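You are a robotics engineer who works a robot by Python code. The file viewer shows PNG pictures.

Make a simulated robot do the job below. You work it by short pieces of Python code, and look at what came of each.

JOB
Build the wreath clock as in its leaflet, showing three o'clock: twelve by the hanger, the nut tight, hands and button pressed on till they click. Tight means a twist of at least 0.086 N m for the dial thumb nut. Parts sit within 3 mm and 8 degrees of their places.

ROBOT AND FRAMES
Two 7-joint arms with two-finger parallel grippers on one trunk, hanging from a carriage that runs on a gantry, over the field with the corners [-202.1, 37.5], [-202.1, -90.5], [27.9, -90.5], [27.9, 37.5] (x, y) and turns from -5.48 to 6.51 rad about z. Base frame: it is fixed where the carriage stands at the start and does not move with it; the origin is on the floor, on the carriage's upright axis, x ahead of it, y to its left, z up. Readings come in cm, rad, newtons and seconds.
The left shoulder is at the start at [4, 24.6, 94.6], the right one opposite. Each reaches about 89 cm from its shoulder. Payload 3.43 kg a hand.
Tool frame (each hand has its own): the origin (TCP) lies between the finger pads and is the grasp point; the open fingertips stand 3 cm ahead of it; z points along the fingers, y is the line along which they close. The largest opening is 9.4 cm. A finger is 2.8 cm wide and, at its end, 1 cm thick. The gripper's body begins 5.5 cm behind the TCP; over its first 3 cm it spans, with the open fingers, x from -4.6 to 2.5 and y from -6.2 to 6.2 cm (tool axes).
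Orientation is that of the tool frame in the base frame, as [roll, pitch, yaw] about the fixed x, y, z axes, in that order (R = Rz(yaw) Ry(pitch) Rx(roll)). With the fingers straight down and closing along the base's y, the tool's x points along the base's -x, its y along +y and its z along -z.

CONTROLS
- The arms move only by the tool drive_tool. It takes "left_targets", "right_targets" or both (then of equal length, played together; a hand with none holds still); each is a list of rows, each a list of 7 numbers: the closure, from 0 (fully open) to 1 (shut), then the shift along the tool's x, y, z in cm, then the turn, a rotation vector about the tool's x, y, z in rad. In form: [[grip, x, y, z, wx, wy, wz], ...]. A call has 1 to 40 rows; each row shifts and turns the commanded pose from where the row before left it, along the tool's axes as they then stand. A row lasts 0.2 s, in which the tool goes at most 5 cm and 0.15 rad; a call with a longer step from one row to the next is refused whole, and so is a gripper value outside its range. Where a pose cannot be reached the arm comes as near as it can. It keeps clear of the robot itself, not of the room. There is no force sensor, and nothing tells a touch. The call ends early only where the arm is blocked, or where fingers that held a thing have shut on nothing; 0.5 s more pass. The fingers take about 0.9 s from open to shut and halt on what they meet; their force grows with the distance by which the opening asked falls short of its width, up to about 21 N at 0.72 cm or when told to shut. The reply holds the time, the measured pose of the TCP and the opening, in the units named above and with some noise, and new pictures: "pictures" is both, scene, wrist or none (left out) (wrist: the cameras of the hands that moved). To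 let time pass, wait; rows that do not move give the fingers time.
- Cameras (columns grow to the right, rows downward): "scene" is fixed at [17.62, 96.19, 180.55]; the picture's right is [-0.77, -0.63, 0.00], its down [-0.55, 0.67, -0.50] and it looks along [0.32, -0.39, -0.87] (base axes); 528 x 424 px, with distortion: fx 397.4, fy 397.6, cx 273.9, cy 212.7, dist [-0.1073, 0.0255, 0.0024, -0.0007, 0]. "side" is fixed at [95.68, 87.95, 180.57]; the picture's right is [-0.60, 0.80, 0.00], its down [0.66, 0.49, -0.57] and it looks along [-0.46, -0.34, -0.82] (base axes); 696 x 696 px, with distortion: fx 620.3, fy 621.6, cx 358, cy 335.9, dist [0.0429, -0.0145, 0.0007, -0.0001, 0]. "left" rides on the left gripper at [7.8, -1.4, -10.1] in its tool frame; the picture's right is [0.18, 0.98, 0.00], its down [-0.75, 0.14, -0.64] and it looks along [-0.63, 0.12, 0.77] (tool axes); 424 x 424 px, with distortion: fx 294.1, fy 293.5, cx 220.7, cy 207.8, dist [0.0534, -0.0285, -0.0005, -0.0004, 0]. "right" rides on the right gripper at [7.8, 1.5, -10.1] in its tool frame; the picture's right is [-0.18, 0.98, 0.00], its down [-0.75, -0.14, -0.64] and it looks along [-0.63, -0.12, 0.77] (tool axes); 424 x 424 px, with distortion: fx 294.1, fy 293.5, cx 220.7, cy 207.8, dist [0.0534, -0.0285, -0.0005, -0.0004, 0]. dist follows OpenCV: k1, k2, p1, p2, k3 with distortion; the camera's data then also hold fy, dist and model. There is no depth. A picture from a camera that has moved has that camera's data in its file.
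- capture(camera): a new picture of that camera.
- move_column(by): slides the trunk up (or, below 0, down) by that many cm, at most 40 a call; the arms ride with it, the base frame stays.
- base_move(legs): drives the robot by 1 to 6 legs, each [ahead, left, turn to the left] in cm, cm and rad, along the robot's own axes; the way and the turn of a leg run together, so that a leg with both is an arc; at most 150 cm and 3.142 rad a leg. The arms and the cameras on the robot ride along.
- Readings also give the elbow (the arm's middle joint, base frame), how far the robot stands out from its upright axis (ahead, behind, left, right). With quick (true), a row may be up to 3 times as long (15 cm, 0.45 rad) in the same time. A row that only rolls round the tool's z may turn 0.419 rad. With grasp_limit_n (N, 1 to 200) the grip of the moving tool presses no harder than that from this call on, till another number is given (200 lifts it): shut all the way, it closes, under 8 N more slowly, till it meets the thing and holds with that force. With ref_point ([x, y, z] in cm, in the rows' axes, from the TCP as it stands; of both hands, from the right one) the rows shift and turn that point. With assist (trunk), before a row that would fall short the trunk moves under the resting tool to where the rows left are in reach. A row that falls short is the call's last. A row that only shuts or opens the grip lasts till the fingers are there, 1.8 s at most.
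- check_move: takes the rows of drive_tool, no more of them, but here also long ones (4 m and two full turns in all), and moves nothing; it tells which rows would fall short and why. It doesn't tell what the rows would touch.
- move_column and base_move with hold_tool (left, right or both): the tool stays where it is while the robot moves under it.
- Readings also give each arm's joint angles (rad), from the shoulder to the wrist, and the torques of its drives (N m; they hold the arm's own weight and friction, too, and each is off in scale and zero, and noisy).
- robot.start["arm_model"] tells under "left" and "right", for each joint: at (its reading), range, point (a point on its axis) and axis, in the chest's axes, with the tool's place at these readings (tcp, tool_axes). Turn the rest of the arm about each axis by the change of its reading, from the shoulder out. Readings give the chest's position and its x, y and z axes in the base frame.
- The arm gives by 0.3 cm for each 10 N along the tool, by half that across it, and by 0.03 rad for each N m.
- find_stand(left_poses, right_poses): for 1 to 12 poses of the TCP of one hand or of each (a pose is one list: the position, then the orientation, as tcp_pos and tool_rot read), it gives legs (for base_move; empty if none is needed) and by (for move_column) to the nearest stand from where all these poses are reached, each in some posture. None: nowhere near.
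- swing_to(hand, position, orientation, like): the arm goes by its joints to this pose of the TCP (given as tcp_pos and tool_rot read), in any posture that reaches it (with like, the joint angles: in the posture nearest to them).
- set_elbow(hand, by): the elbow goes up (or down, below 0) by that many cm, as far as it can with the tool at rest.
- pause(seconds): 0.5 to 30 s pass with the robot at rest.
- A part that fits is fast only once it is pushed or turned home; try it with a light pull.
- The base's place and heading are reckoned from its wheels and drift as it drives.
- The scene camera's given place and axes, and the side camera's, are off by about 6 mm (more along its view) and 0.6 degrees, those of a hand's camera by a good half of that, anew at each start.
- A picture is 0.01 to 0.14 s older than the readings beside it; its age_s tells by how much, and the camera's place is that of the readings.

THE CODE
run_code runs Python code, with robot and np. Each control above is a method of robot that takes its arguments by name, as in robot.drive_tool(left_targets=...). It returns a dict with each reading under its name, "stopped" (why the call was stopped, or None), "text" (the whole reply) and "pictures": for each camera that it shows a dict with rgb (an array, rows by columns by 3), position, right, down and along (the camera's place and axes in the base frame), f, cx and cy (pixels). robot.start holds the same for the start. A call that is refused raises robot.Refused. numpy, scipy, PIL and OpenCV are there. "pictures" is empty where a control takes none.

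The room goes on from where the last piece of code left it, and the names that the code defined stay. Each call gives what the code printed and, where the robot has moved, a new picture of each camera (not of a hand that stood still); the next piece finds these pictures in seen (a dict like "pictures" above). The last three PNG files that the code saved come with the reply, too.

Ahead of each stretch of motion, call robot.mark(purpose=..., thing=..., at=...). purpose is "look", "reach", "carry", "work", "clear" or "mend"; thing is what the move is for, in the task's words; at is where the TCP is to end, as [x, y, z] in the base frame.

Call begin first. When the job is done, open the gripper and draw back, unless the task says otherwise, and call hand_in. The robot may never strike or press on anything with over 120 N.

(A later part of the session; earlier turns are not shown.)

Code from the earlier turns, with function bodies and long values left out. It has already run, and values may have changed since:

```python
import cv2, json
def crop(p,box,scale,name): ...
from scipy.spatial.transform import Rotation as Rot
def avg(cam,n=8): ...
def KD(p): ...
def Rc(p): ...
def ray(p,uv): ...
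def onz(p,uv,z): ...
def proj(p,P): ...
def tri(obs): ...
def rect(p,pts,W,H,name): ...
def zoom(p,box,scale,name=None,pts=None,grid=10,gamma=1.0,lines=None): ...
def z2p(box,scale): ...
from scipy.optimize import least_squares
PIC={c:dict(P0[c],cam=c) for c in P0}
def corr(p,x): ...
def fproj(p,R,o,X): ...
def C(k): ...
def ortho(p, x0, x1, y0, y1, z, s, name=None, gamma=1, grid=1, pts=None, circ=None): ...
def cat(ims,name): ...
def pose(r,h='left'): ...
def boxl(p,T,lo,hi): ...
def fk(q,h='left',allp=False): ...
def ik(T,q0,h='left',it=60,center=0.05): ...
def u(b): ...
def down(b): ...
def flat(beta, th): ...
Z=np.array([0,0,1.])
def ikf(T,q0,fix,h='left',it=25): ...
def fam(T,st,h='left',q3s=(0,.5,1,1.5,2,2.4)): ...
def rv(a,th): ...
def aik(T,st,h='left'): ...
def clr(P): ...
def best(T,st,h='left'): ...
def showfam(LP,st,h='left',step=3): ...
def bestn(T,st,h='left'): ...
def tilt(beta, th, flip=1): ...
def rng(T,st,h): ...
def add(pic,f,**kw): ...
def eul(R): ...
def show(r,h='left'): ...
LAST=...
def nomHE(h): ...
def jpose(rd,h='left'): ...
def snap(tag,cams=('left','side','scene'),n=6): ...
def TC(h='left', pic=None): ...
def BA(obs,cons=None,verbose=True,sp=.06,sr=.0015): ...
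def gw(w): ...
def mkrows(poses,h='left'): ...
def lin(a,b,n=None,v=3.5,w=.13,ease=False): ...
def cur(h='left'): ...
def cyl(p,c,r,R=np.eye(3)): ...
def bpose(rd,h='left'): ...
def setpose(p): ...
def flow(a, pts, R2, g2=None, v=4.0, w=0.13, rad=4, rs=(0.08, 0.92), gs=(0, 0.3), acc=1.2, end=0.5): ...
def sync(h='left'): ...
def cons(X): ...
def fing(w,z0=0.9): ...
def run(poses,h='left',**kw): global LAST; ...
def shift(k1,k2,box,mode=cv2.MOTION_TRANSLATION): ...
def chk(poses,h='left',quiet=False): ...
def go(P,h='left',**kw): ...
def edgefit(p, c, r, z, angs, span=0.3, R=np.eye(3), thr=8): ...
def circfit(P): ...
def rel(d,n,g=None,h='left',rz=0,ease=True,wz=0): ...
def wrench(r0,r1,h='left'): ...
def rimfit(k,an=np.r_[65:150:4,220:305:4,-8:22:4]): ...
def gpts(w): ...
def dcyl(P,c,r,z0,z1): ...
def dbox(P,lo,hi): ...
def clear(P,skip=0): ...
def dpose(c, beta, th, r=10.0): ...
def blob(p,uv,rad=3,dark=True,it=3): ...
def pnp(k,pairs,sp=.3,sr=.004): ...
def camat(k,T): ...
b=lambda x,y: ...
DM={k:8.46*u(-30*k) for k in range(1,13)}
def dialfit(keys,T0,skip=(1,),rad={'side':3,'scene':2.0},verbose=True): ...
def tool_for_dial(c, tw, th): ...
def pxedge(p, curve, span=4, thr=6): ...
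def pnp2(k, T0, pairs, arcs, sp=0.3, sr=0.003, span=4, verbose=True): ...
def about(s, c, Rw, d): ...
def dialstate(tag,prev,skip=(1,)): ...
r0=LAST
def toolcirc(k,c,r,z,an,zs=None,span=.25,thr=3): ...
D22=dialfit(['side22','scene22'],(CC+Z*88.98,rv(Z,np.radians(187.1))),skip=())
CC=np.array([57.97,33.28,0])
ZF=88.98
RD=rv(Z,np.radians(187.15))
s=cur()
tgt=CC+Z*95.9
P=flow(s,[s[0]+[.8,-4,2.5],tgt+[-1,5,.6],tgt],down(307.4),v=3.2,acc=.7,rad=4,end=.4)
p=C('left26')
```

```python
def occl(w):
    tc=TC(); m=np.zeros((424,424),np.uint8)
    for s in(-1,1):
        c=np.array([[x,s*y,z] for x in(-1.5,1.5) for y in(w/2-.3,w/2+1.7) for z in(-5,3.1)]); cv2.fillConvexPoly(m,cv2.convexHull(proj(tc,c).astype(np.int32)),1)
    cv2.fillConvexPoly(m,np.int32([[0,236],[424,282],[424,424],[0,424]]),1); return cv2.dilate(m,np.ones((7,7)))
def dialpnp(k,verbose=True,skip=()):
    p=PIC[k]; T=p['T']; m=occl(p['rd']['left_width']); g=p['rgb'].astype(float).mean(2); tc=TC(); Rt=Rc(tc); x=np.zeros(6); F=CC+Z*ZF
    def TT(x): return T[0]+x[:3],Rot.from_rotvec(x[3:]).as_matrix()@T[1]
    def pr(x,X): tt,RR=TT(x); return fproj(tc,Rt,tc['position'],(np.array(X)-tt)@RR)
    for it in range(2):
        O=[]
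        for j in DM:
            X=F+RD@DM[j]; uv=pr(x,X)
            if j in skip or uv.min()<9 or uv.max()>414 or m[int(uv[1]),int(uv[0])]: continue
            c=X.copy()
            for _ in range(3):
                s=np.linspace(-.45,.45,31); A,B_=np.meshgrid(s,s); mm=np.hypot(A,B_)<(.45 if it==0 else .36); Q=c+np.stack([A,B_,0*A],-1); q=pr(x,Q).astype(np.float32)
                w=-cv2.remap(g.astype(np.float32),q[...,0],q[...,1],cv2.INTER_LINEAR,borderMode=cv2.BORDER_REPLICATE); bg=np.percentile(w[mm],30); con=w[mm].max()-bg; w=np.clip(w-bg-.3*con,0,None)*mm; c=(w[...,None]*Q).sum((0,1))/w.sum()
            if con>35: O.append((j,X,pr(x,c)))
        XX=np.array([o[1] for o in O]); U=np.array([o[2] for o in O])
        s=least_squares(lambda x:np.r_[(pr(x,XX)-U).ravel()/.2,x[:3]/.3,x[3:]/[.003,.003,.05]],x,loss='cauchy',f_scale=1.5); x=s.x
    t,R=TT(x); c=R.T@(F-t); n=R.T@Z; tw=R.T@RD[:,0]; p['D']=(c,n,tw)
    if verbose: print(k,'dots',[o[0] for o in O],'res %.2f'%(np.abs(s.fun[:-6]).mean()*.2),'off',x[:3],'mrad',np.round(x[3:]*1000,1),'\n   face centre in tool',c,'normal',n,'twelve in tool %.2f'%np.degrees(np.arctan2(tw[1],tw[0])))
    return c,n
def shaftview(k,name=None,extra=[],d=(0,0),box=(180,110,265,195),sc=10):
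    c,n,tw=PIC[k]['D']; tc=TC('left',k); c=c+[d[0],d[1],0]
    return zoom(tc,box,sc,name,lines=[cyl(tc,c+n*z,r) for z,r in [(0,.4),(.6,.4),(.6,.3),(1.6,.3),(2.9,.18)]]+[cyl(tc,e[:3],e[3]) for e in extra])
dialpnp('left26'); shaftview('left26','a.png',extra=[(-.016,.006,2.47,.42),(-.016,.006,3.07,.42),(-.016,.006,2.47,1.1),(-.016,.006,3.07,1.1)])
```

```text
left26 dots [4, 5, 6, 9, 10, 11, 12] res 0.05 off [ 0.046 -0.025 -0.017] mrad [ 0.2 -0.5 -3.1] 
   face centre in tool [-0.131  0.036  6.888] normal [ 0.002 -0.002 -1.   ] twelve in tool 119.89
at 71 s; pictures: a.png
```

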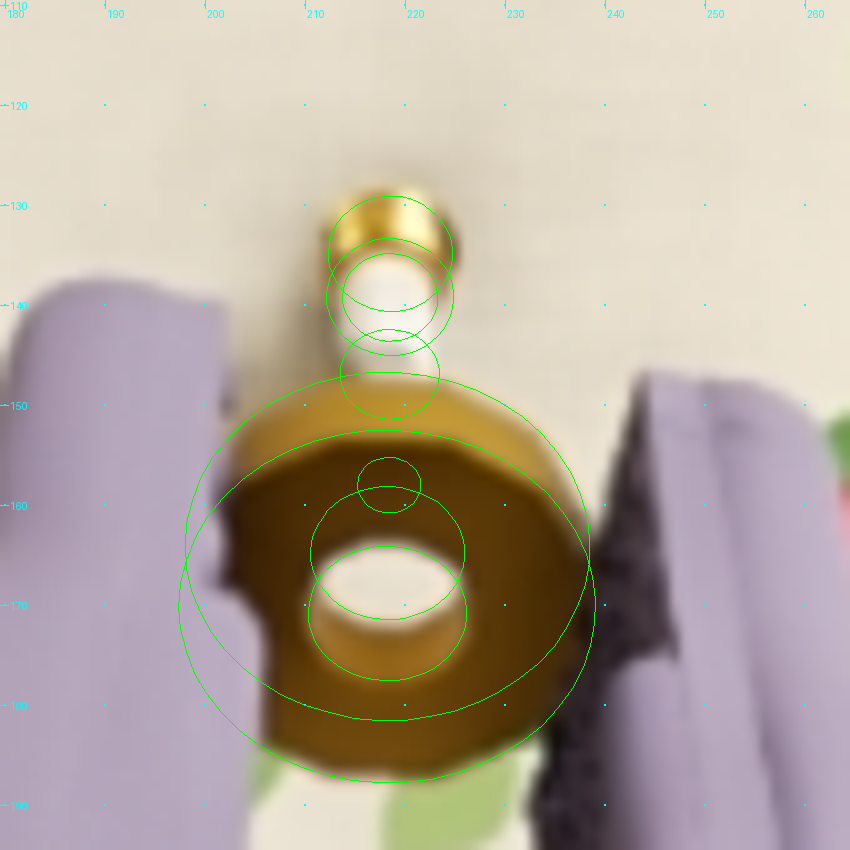

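```python
P=rel([-.105,0,.6],1); s=P[-1]; P+=lin(s,(s[0]-Z*1.4,s[1],1),3)
go(P); snap('27',('left',)); dialpnp('left27'); shaftview('left27','a.png',box=(190,135,250,200),sc=14)
```

```text
4 every row is in reach
t 72.7 stopped None tcp [57.87 33.28 93.8 ] xbear -52.94 z [ 0.004 -0.002 -1.   ] w 1.96 
  q [0.665, -0.204, -0.202, 1.021, -0.229, -1.712, 2.73] tau [22.74, -5.23, -0.28, 10.22, -0.17, 0.1, -0.11] chest [-3.03, 27.93, 135.02]
  !! left joints allow a turn about the tool's z of: [6.283, -1.571]
  est [57.896 33.346 93.833] est-cmd [-0.01  -0.018 -0.067] rot mrad [-1.896 -3.411 -4.944]
left27 dots [4, 5, 6, 9, 10, 11, 12] res 0.05 off [0.08  0.003 0.02 ] mrad [ 0.8  0.5 -2.3] 
   face centre in tool [0.036 0.064 4.864] normal [ 0.003 -0.002 -1.   ] twelve in tool 119.83
at 73 s; pictures: scene, left, side, a.png
```

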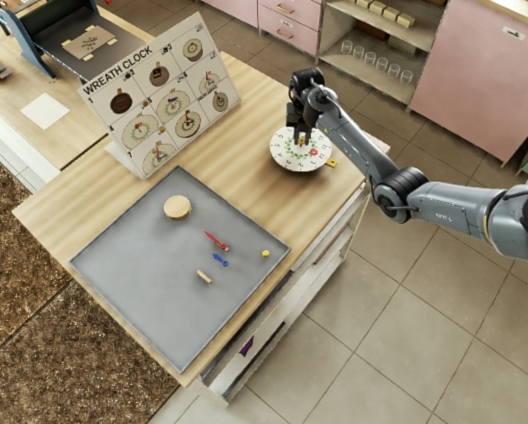

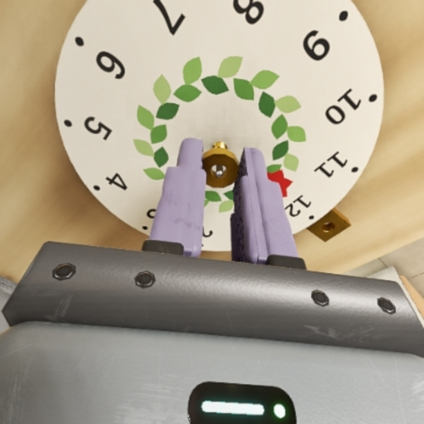

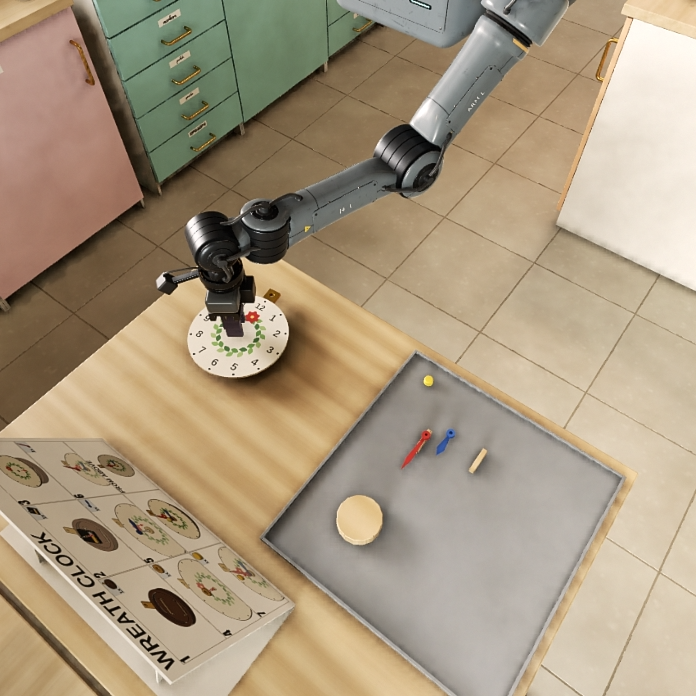

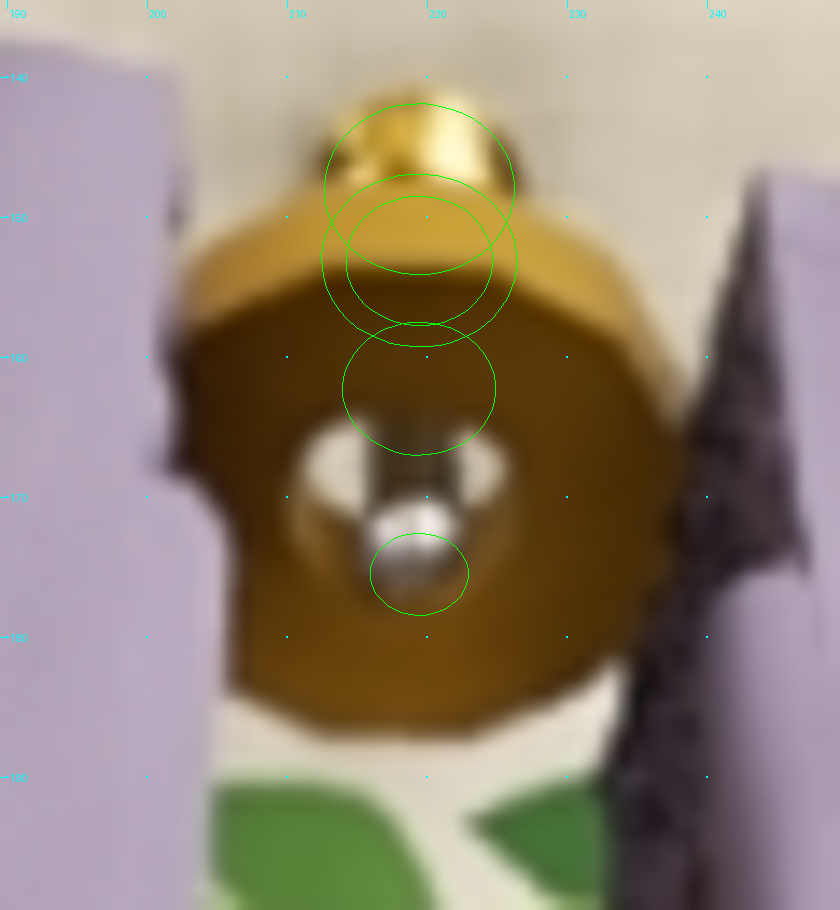

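```python
r0=LAST
P=rel([.08,.03,.15],1); s=P[-1]; P+=lin(s,(s[0]-Z*.92,s[1],1),3)
go(P); snap('28',('left',)); dialpnp('left28'); print(wrench(r0,LAST)); shaftview('left28','a.png',box=(190,135,250,200),sc=14,d=(.05,-.03),extra=[(-.016,.006,2.47,.42)])
```

```text
4 every row is in reach
t 73.9 stopped None tcp [57.95 33.21 92.93] xbear -52.94 z [ 0.004 -0.002 -1.   ] w 1.96 
  q [0.667, -0.202, -0.213, 0.99, -0.222, -1.681, 2.728] tau [23.08, -6.13, -0.48, 10.16, 0.0, 0.1, -0.02] chest [-3.03, 27.92, 135.02]
  !! left joints allow a turn about the tool's z of: [6.283, -1.396]
  est [57.959 33.224 92.897] est-cmd [ 0.028 -0.058  0.067] rot mrad [-1.522 -3.795 -6.06 ]
left28 dots [4, 5, 6, 9, 10, 11, 12] res 0.05 off [ 0.027 -0.017 -0.119] mrad [ 0.8  0.6 -1.2] 
   face centre in tool [-0.072 -0.007  3.796] normal [ 0.003 -0.002 -1.   ] twelve in tool 119.84
[-0.063  0.253 -0.121]
at 74 s; pictures: scene, left, side, a.png
```

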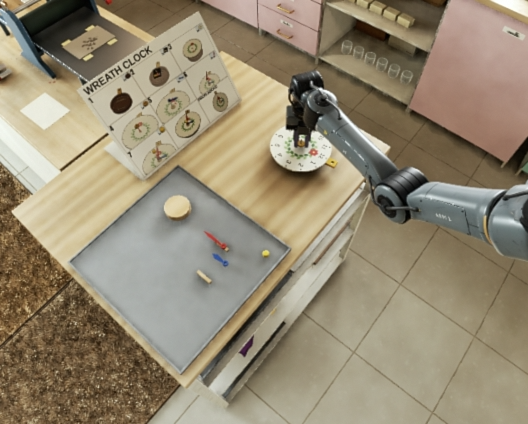

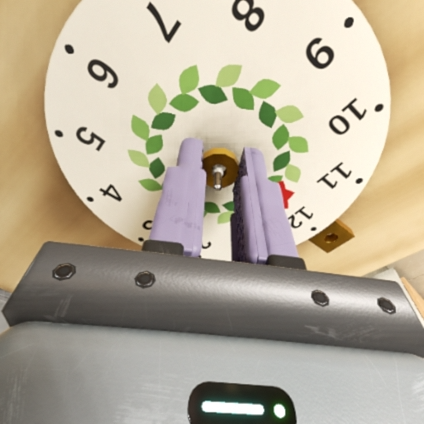

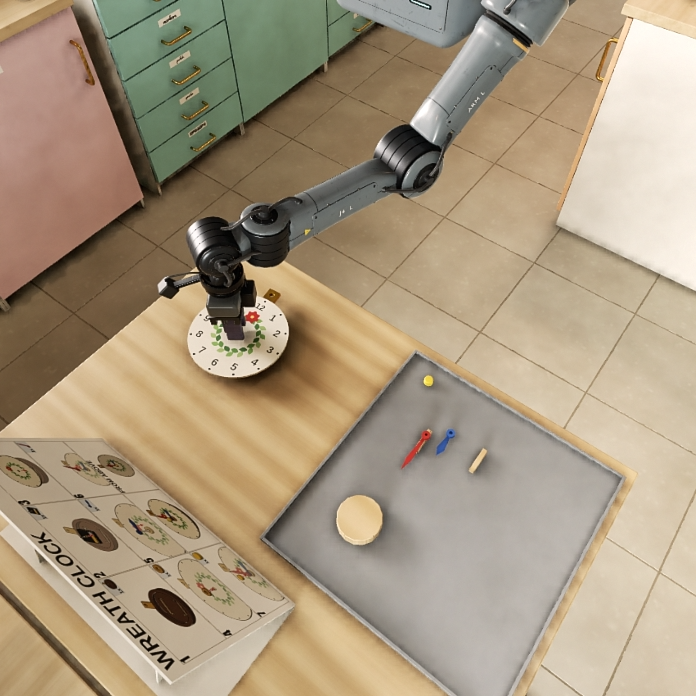

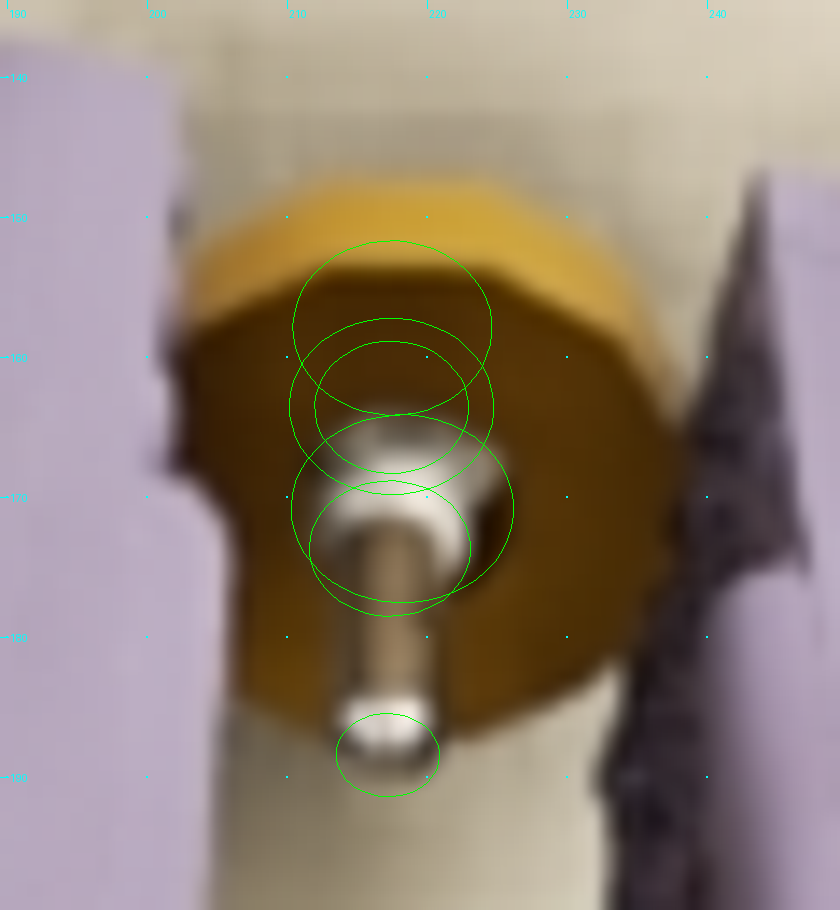

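```python
R28=LAST
robot.mark(purpose='work',thing='dial thumb nut',at=[57.95,33.28,92.1])
go(rel([0,-.035,.3],2)); snap('29',('left',)); dialpnp('left29'); print(wrench(R28,LAST)); shaftview('left29','a.png',box=(190,135,250,200),sc=14,d=(.05,-.03),extra=[(-.016,.006,2.47,.42),(-.016,.006,2.47,1.08)])
def screw(ang,dz,n,g=None):
    t,R,g0=cur(); g=g0 if g is None else g
    return [(t-Z*dz*k,R@rv(Z,np.radians(ang)*k),g) for k in np.arange(1,n+1)/n]
chk(screw(300,.3,40))
```

```text
2 every row is in reach
t 74.7 stopped None tcp [58.12 33.31 92.56] xbear -52.94 z [ 0.004 -0.002 -1.   ] w 1.96 
  q [0.668, -0.201, -0.213, 0.983, -0.22, -1.674, 2.726] tau [22.04, -5.6, -0.36, 10.45, -0.16, -0.09, -0.02] chest [-3.03, 27.93, 135.02]
  !! left joints allow a turn about the tool's z of: [6.283, -1.396]
  est [58.082 33.302 92.591] est-cmd [ 0.123 -0.001  0.061] rot mrad [-1.806 -3.901 -5.906]
left29 dots [4, 5, 6, 9, 10, 11, 12] res 0.04 off [-0.051  0.025 -0.052] mrad [ 0.5  0.8 -1.3] 
   face centre in tool [0.003 0.085 3.537] normal [ 0.003 -0.002 -1.   ] twelve in tool 119.84
[ 1.269 -0.208 -0.629]
40 every row is in reach
at 75 s; pictures: scene, side, a.png
```

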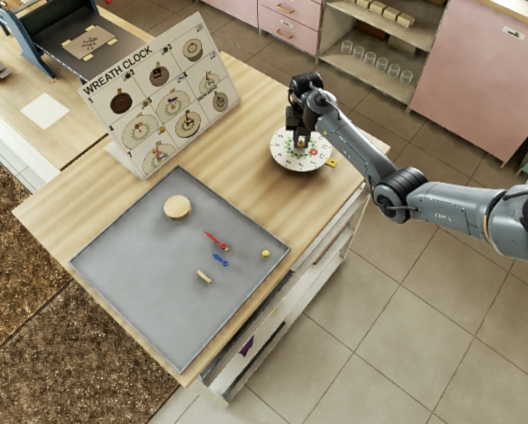

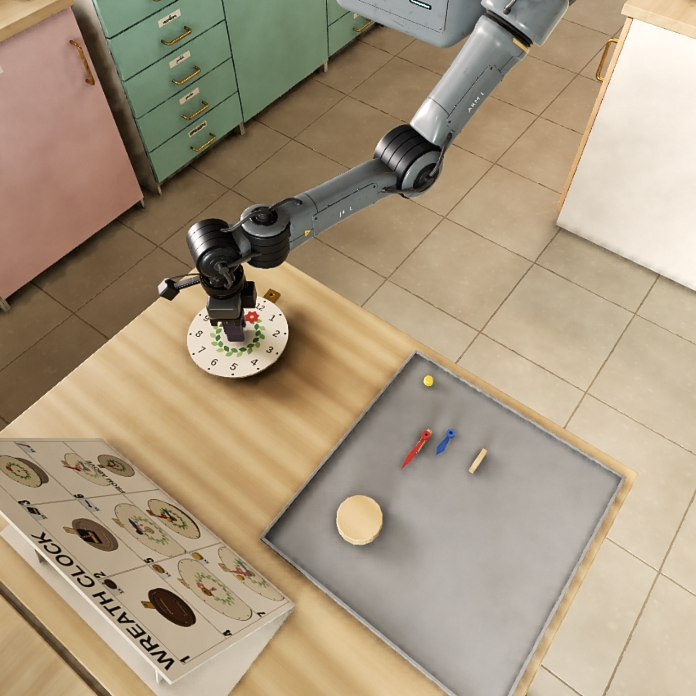

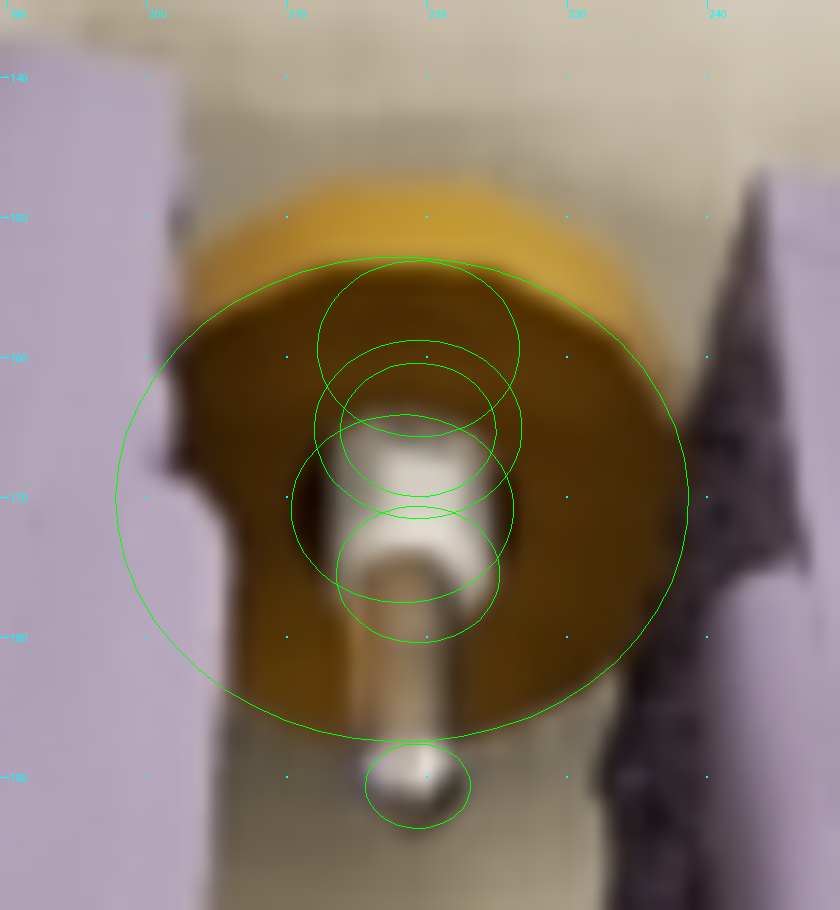

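```python
def nutstate(tag,name='a.png'):
    snap(tag); dialpnp('left'+tag); print('force',wrench(R28,LAST)); 
    im=shaftview('left'+tag,None,box=(190,135,250,200),sc=12,extra=[(-.016,.006,2.47,.42),(-.016,.006,2.47,1.08)])
    cat([im,zoom(PIC['side'+tag],(180,280,310,390),6,pts=proj(C('side'),[D22[0]+D22[1]@DM[k] for k in DM]))],name)
P=screw(90,.16,6); P=[(p[0]-Z*.06,p[1],p[2]) for p in P]
go(P); nutstate('30')
```

```text
6 every row is in reach
t 76.3 stopped None tcp [57.98 33.14 92.45] xbear -142.84 z [-0.001 -0.003 -1.   ] w 1.96 
  q [0.775, -0.178, -0.127, 0.808, -0.852, -1.613, 1.714] tau [23.04, -3.87, 0.53, 8.46, -0.06, 0.27, -0.02] chest [-3.03, 27.93, 135.02]
  !! left joints allow a turn about the tool's z of: [6.283, -2.967]
  est [57.97  33.172 92.438] est-cmd [ 0.011 -0.131  0.128] rot mrad [-3.753  1.344 -4.11 ]
left30 dots [1, 2, 3, 7, 8, 9, 12] res 0.05 off [ 0.018  0.114 -0.086] mrad [ 0.7 -0.2  8. ] 
   face centre in tool [ 0.037 -0.02   3.364] normal [ 0.003 -0.002 -1.   ] twelve in tool 30.47
force [-1.868 -0.82   4.58 ]
at 76 s; pictures: scene, left, side, a.png
```

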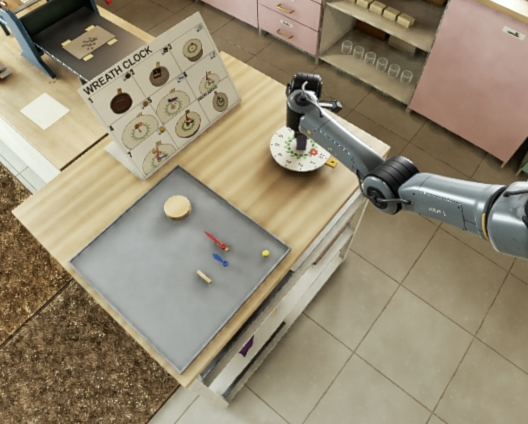

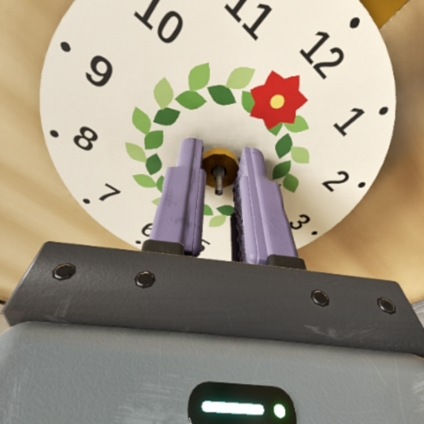

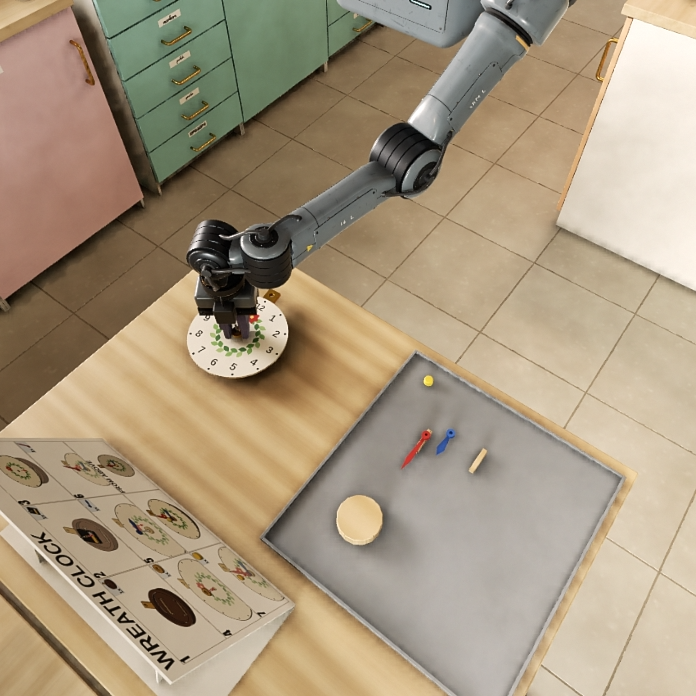

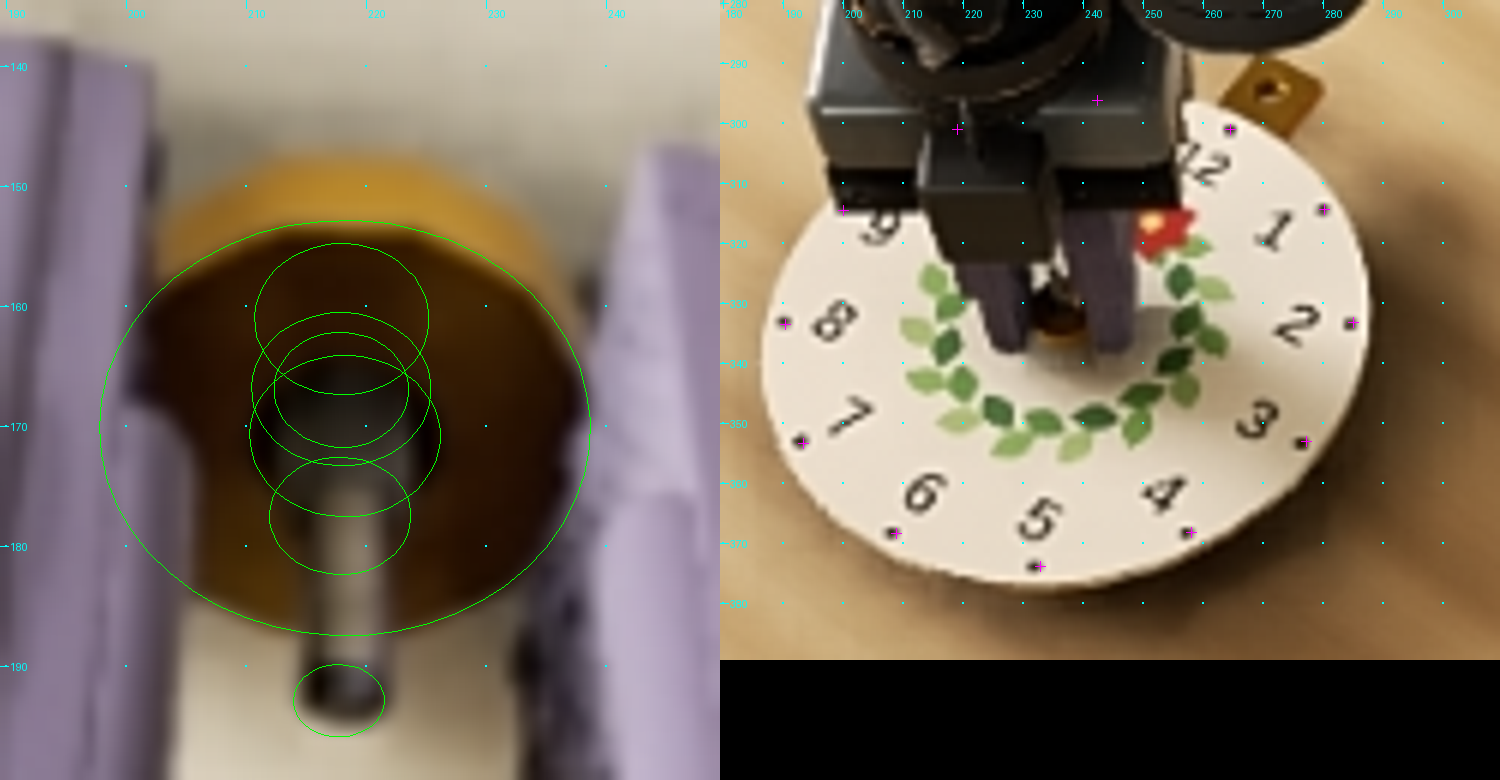

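```python
go(screw(90,.1,6)); nutstate('31')
```

```text
6 every row is in reach
t 77.8 stopped None tcp [58.   33.16 92.4 ] xbear 127.08 z [ 0.001 -0.008 -1.   ] w 1.96 
  q [0.988, -0.108, -0.38, 0.511, -1.244, -1.29, 0.609] tau [23.27, -2.14, 1.86, 7.64, 0.11, 0.14, -0.07] chest [-3.02, 27.93, 135.0]
  !! left joints allow a turn about the tool's z of: [4.887, -4.538]
  est [57.979 33.207 92.393] est-cmd [ 0.02  -0.096  0.183] rot mrad [-7.975 -0.727 -5.625]
left31 dots [3, 4, 5, 6, 10, 11, 12] res 0.05 off [-0.031  0.125 -0.088] mrad [-0.2  0.6  2.9] 
   face centre in tool [-0.038 -0.03   3.319] normal [-0.007 -0.005 -1.   ] twelve in tool -59.90
force [-1.296 -2.115  4.777]
at 78 s; pictures: scene, left, side, a.png
```

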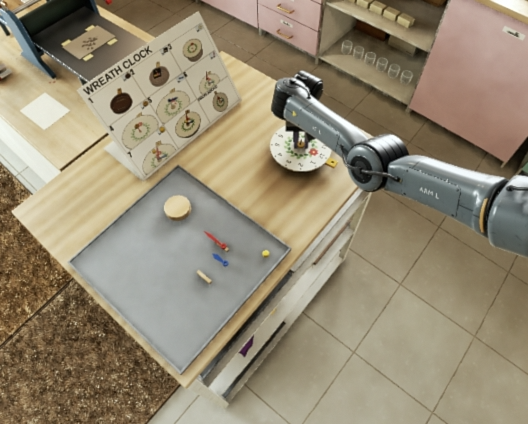

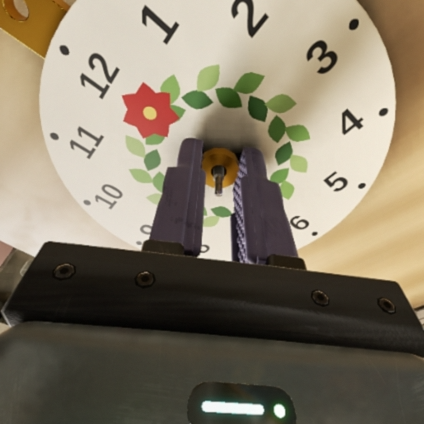

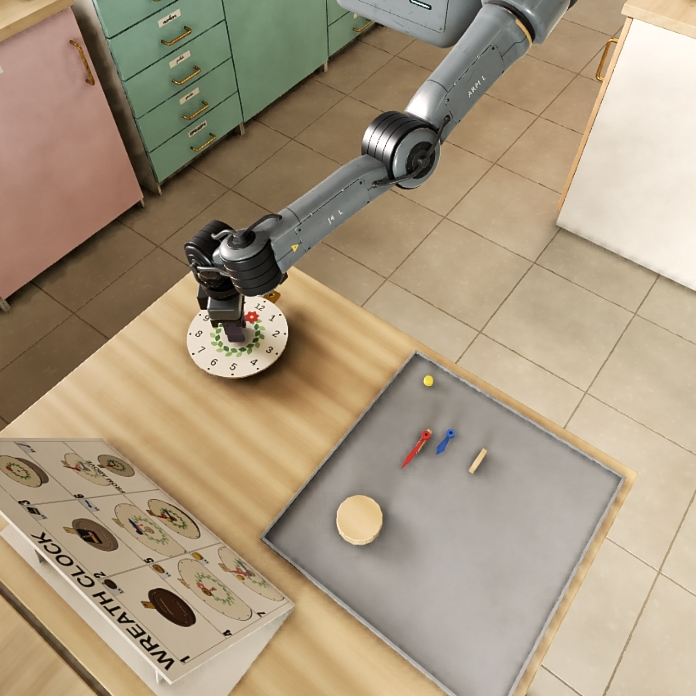

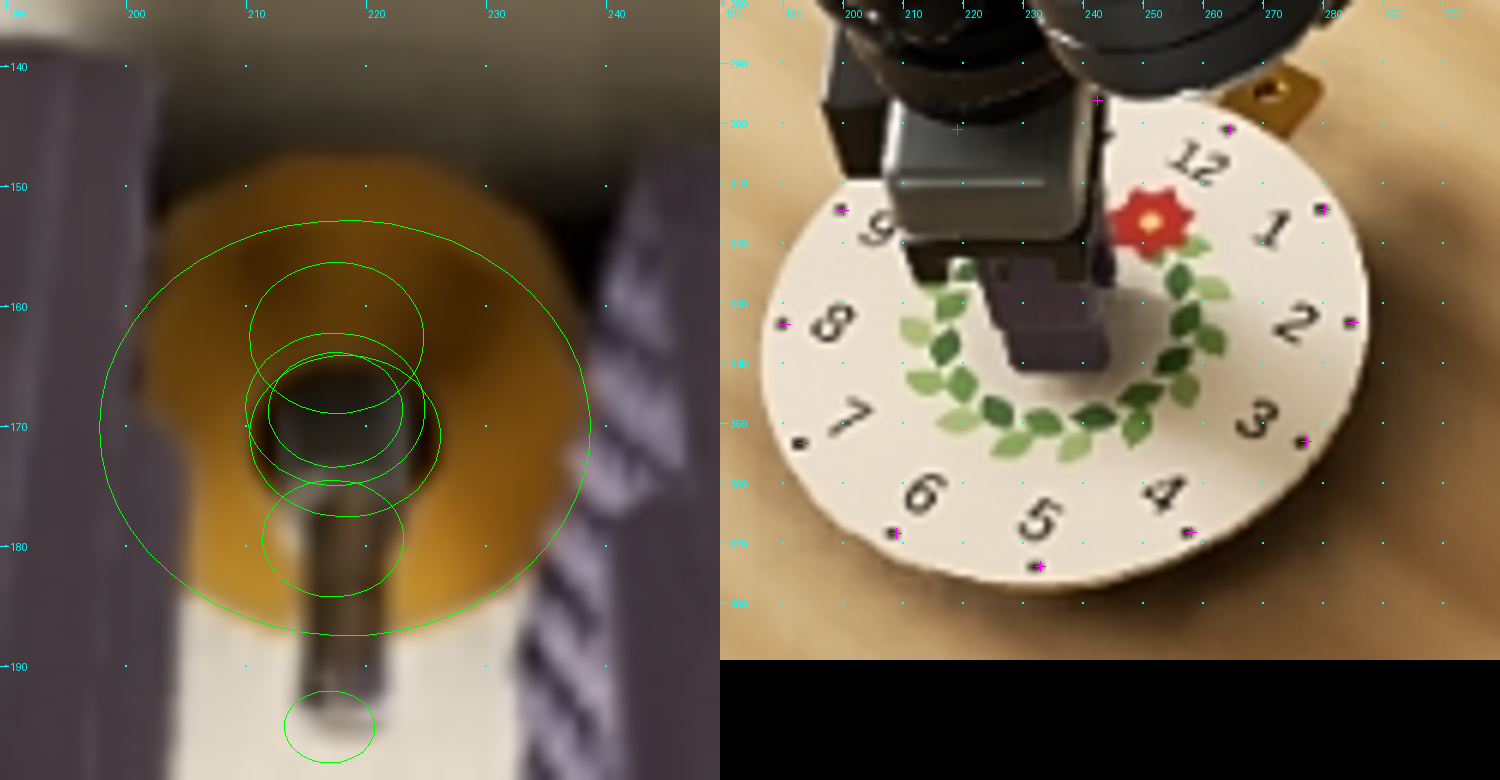

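```python
go(screw(180,.08,12)); nutstate('32')
```

```text
12 every row is in reach
t 80.7 stopped None tcp [58.1  33.28 92.4 ] xbear -53.17 z [-0.004 -0.003 -1.   ] w 1.96 
  q [1.201, -0.129, -0.962, 0.278, -1.325, -0.702, -2.3] tau [24.66, -1.57, 2.31, 4.82, 0.54, -0.12, -0.12] chest [-3.03, 27.92, 135.0]
  !! left joints allow a turn about the tool's z of: [1.745, -6.283]
  est [58.089 33.288 92.385] est-cmd [ 0.13  -0.015  0.255] rot mrad [-2.974  3.916 -9.823]
left32 dots [4, 5, 6, 9, 10, 11, 12] res 0.04 off [-0.091  0.07  -0.118] mrad [ 0.6 -0.1 -0.2] 
   face centre in tool [0.032 0.054 3.232] normal [-0.     0.004 -1.   ] twelve in tool 119.67
force [-3.257 -4.843  6.312]
at 81 s; pictures: scene, left, side, a.png
```

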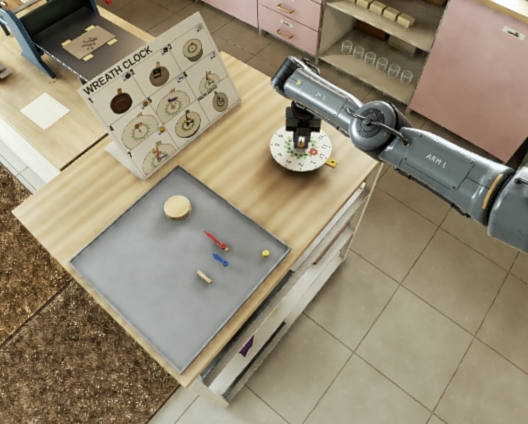

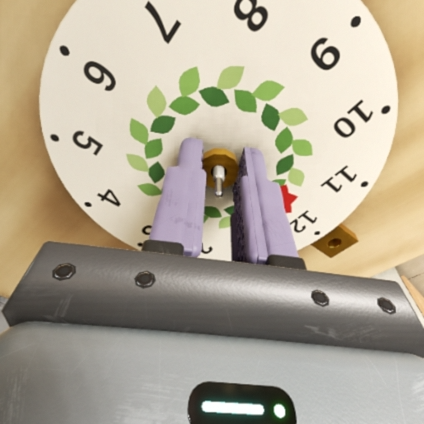

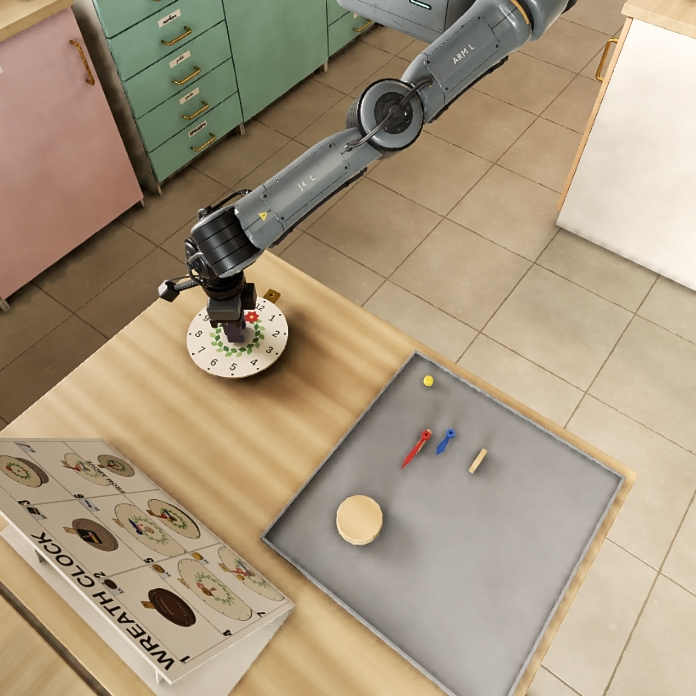

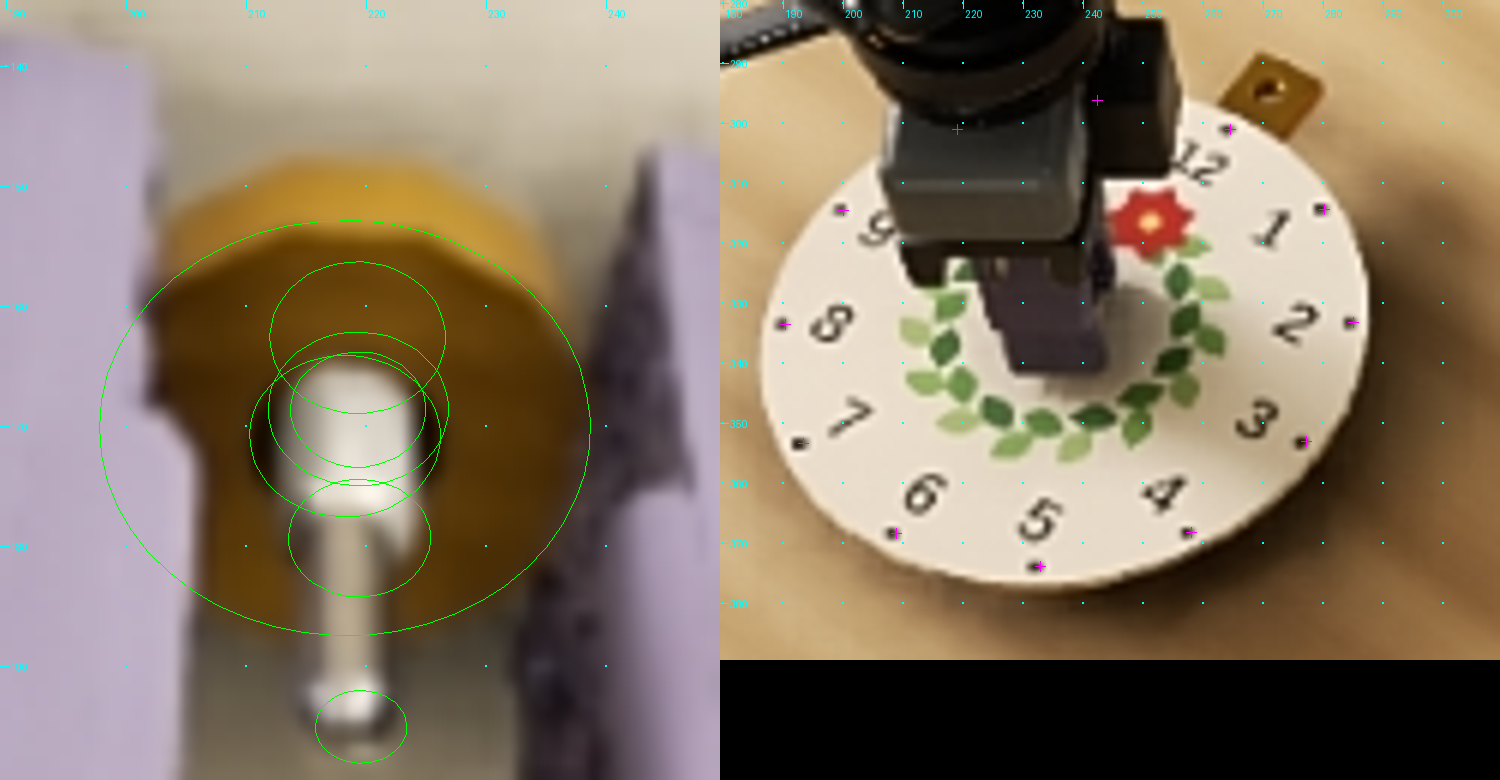

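```python
s=cur(); P=[(s[0]+Z*.17,s[1],1.0),(s[0]+Z*.17,s[1],gw(3.1))]
P+=[(s[0]+Z*.17,s[1]@rv(Z,-2*np.pi*k/16),gw(3.1)) for k in range(1,17)]
go(P); nutstate('33')
toolcirc('left33',(0,0),1.08,PIC['left33']['D'][0][2]-.76,np.r_[100:260:3])
```

```text
18 every row is in reach
t 85.2 stopped None tcp [58.05 33.29 92.41] xbear -52.54 z [ 0.003 -0.005 -1.   ] w 3.05 
  q [0.66, -0.204, -0.236, 0.984, -0.087, -1.667, 2.621] tau [22.23, -4.82, -0.04, 10.49, 0.02, 0.09, -0.02] chest [-3.03, 27.93, 135.04]
  !! left joints allow a turn about the tool's z of: [6.283, -1.396]
  est [58.023 33.297 92.349] est-cmd [ 0.064 -0.006  0.049] rot mrad [-5.024 -2.869  1.346]
left33 dots [4, 5, 6, 9, 10, 11] res 0.05 off [-0.058  0.102 -0.064] mrad [0.1 0.2 0.8] 
   face centre in tool [0.062 0.045 3.237] normal [ 0.006  0.001 -1.   ] twelve in tool 120.37
force [-0.301 -1.307 -0.063]
left33 2.4765654197013918 (array([-0.011,  0.003,  1.086]), np.float64(0.009747096834018087), 49)
at 85 s; pictures: scene, left, side, a.png
```

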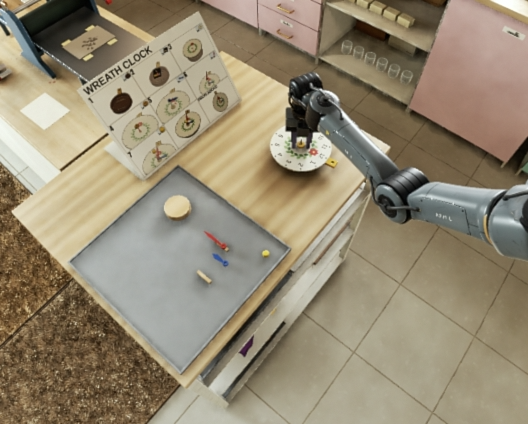

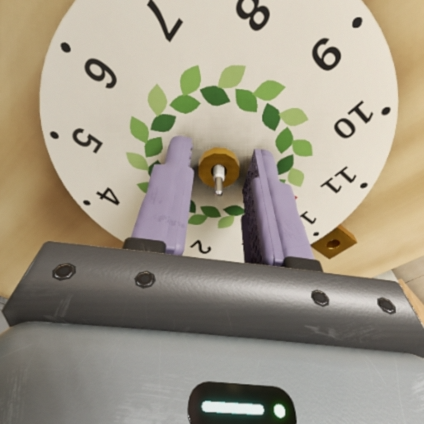

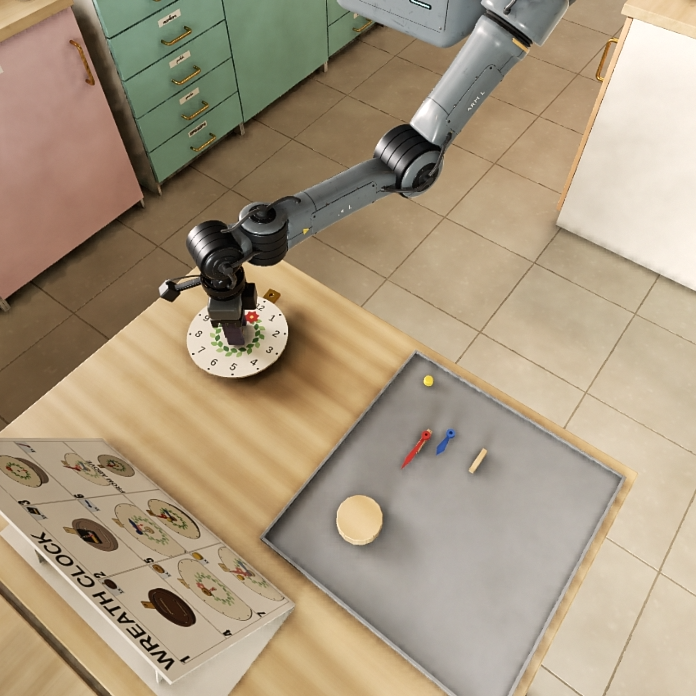

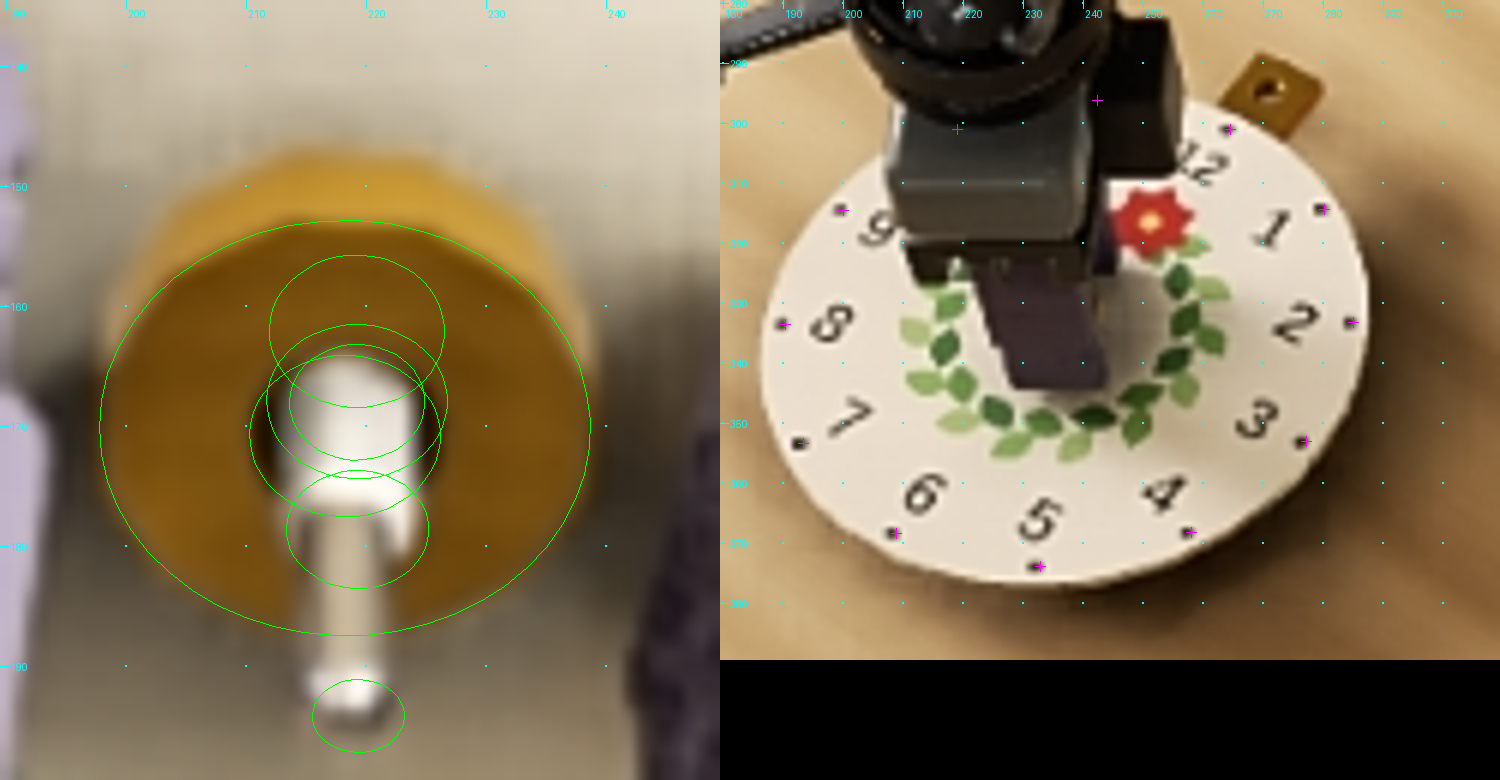

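```python
s=cur(); P=[(s[0]+Z*.04,s[1],s[2]),(s[0]+Z*.04,s[1],1.0)]
P+=[(s[0]+Z*.04-Z*(.04+.075*k/10),s[1]@rv(Z,np.radians(15*k)),1.0) for k in range(1,11)]
go(P)
NS=[0]
def nutlog():
    NS[0]+=1; tag='n%d'%NS[0]; snap(tag,('left',),n=2); c,n=dialpnp('left'+tag,False); p=PIC['left'+tag]; tw=p['T'][1]@p['D'][2]; b=np.degrees(np.arctan2(tw[1],tw[0]))%360
    print('>>',tag,'face',c,'twelve %.2f'%b,'tau7',LAST['left_joint torques'][6],'w',LAST['left_width']); return c,b,LAST['left_joint torques'][6]
import io,contextlib
c,b,tq=nutlog()
for i in range(6):
    if abs(b-187.2)>2 or tq<-.19: break
    with contextlib.redirect_stdout(io.StringIO()): ok=go(screw(25,.012,2))
    c,b,tq=nutlog()
    if not ok: break
show(LAST); nutstate('34')
```

```text
12 every row is in reach
t 88.4 stopped None tcp [57.97 33.16 92.19] xbear 156.76 z [ 0.001 -0.008 -1.   ] w 1.97 
  q [0.922, -0.126, -0.265, 0.592, -1.162, -1.419, 1.012] tau [23.38, -3.0, 1.47, 8.37, 0.16, -0.02, -0.05] chest [-3.03, 27.92, 134.97]
  !! left joints allow a turn about the tool's z of: [5.411, -4.014]
  est [57.995 33.215 92.237] est-cmd [ 0.036 -0.088  0.012] rot mrad [ -6.387  -1.469 -10.908]
>> n1 face [ 0.031 -0.029  3.162] twelve 187.09 tau7 -0.05 w 1.97
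>> n2 face [ 0.012 -0.023  3.156] twelve 187.10 tau7 -0.16 w 1.97
>> n3 face [-0.    -0.012  3.141] twelve 187.12 tau7 -0.15 w 1.97
>> n4 face [-0.004  0.006  3.131] twelve 187.10 tau7 -0.09 w 1.97
>> n5 face [-0.002  0.027  3.122] twelve 186.97 tau7 -0.01 w 1.97
>> n6 face [0.003 0.038 3.108] twelve 186.95 tau7 -0.1 w 1.97
>> n7 face [0.017 0.049 3.096] twelve 187.12 tau7 -0.15 w 1.97
t 93.0 stopped None tcp [57.99 33.27 92.11] xbear 7.10 z [ 0.001 -0.003 -1.   ] w 1.97 
  q [1.141, -0.106, -0.785, 0.346, -1.314, -0.881, -1.3] tau [25.12, -2.3, 2.69, 6.12, 0.27, -0.12, -0.15] chest [-3.02, 27.92, 134.97]
  !! left joints allow a turn about the tool's z of: [2.793, -6.283]
left34 dots [2, 3, 4, 7, 8, 9, 10] res 0.04 off [-0.033  0.118 -0.045] mrad [1.1 1.2 0.5] 
   face centre in tool [0.017 0.049 3.096] normal [-0.001  0.003 -1.   ] twelve in tool 179.98
force [-1.844 -3.945  3.932]
at 93 s; pictures: scene, left, side, a.png
```

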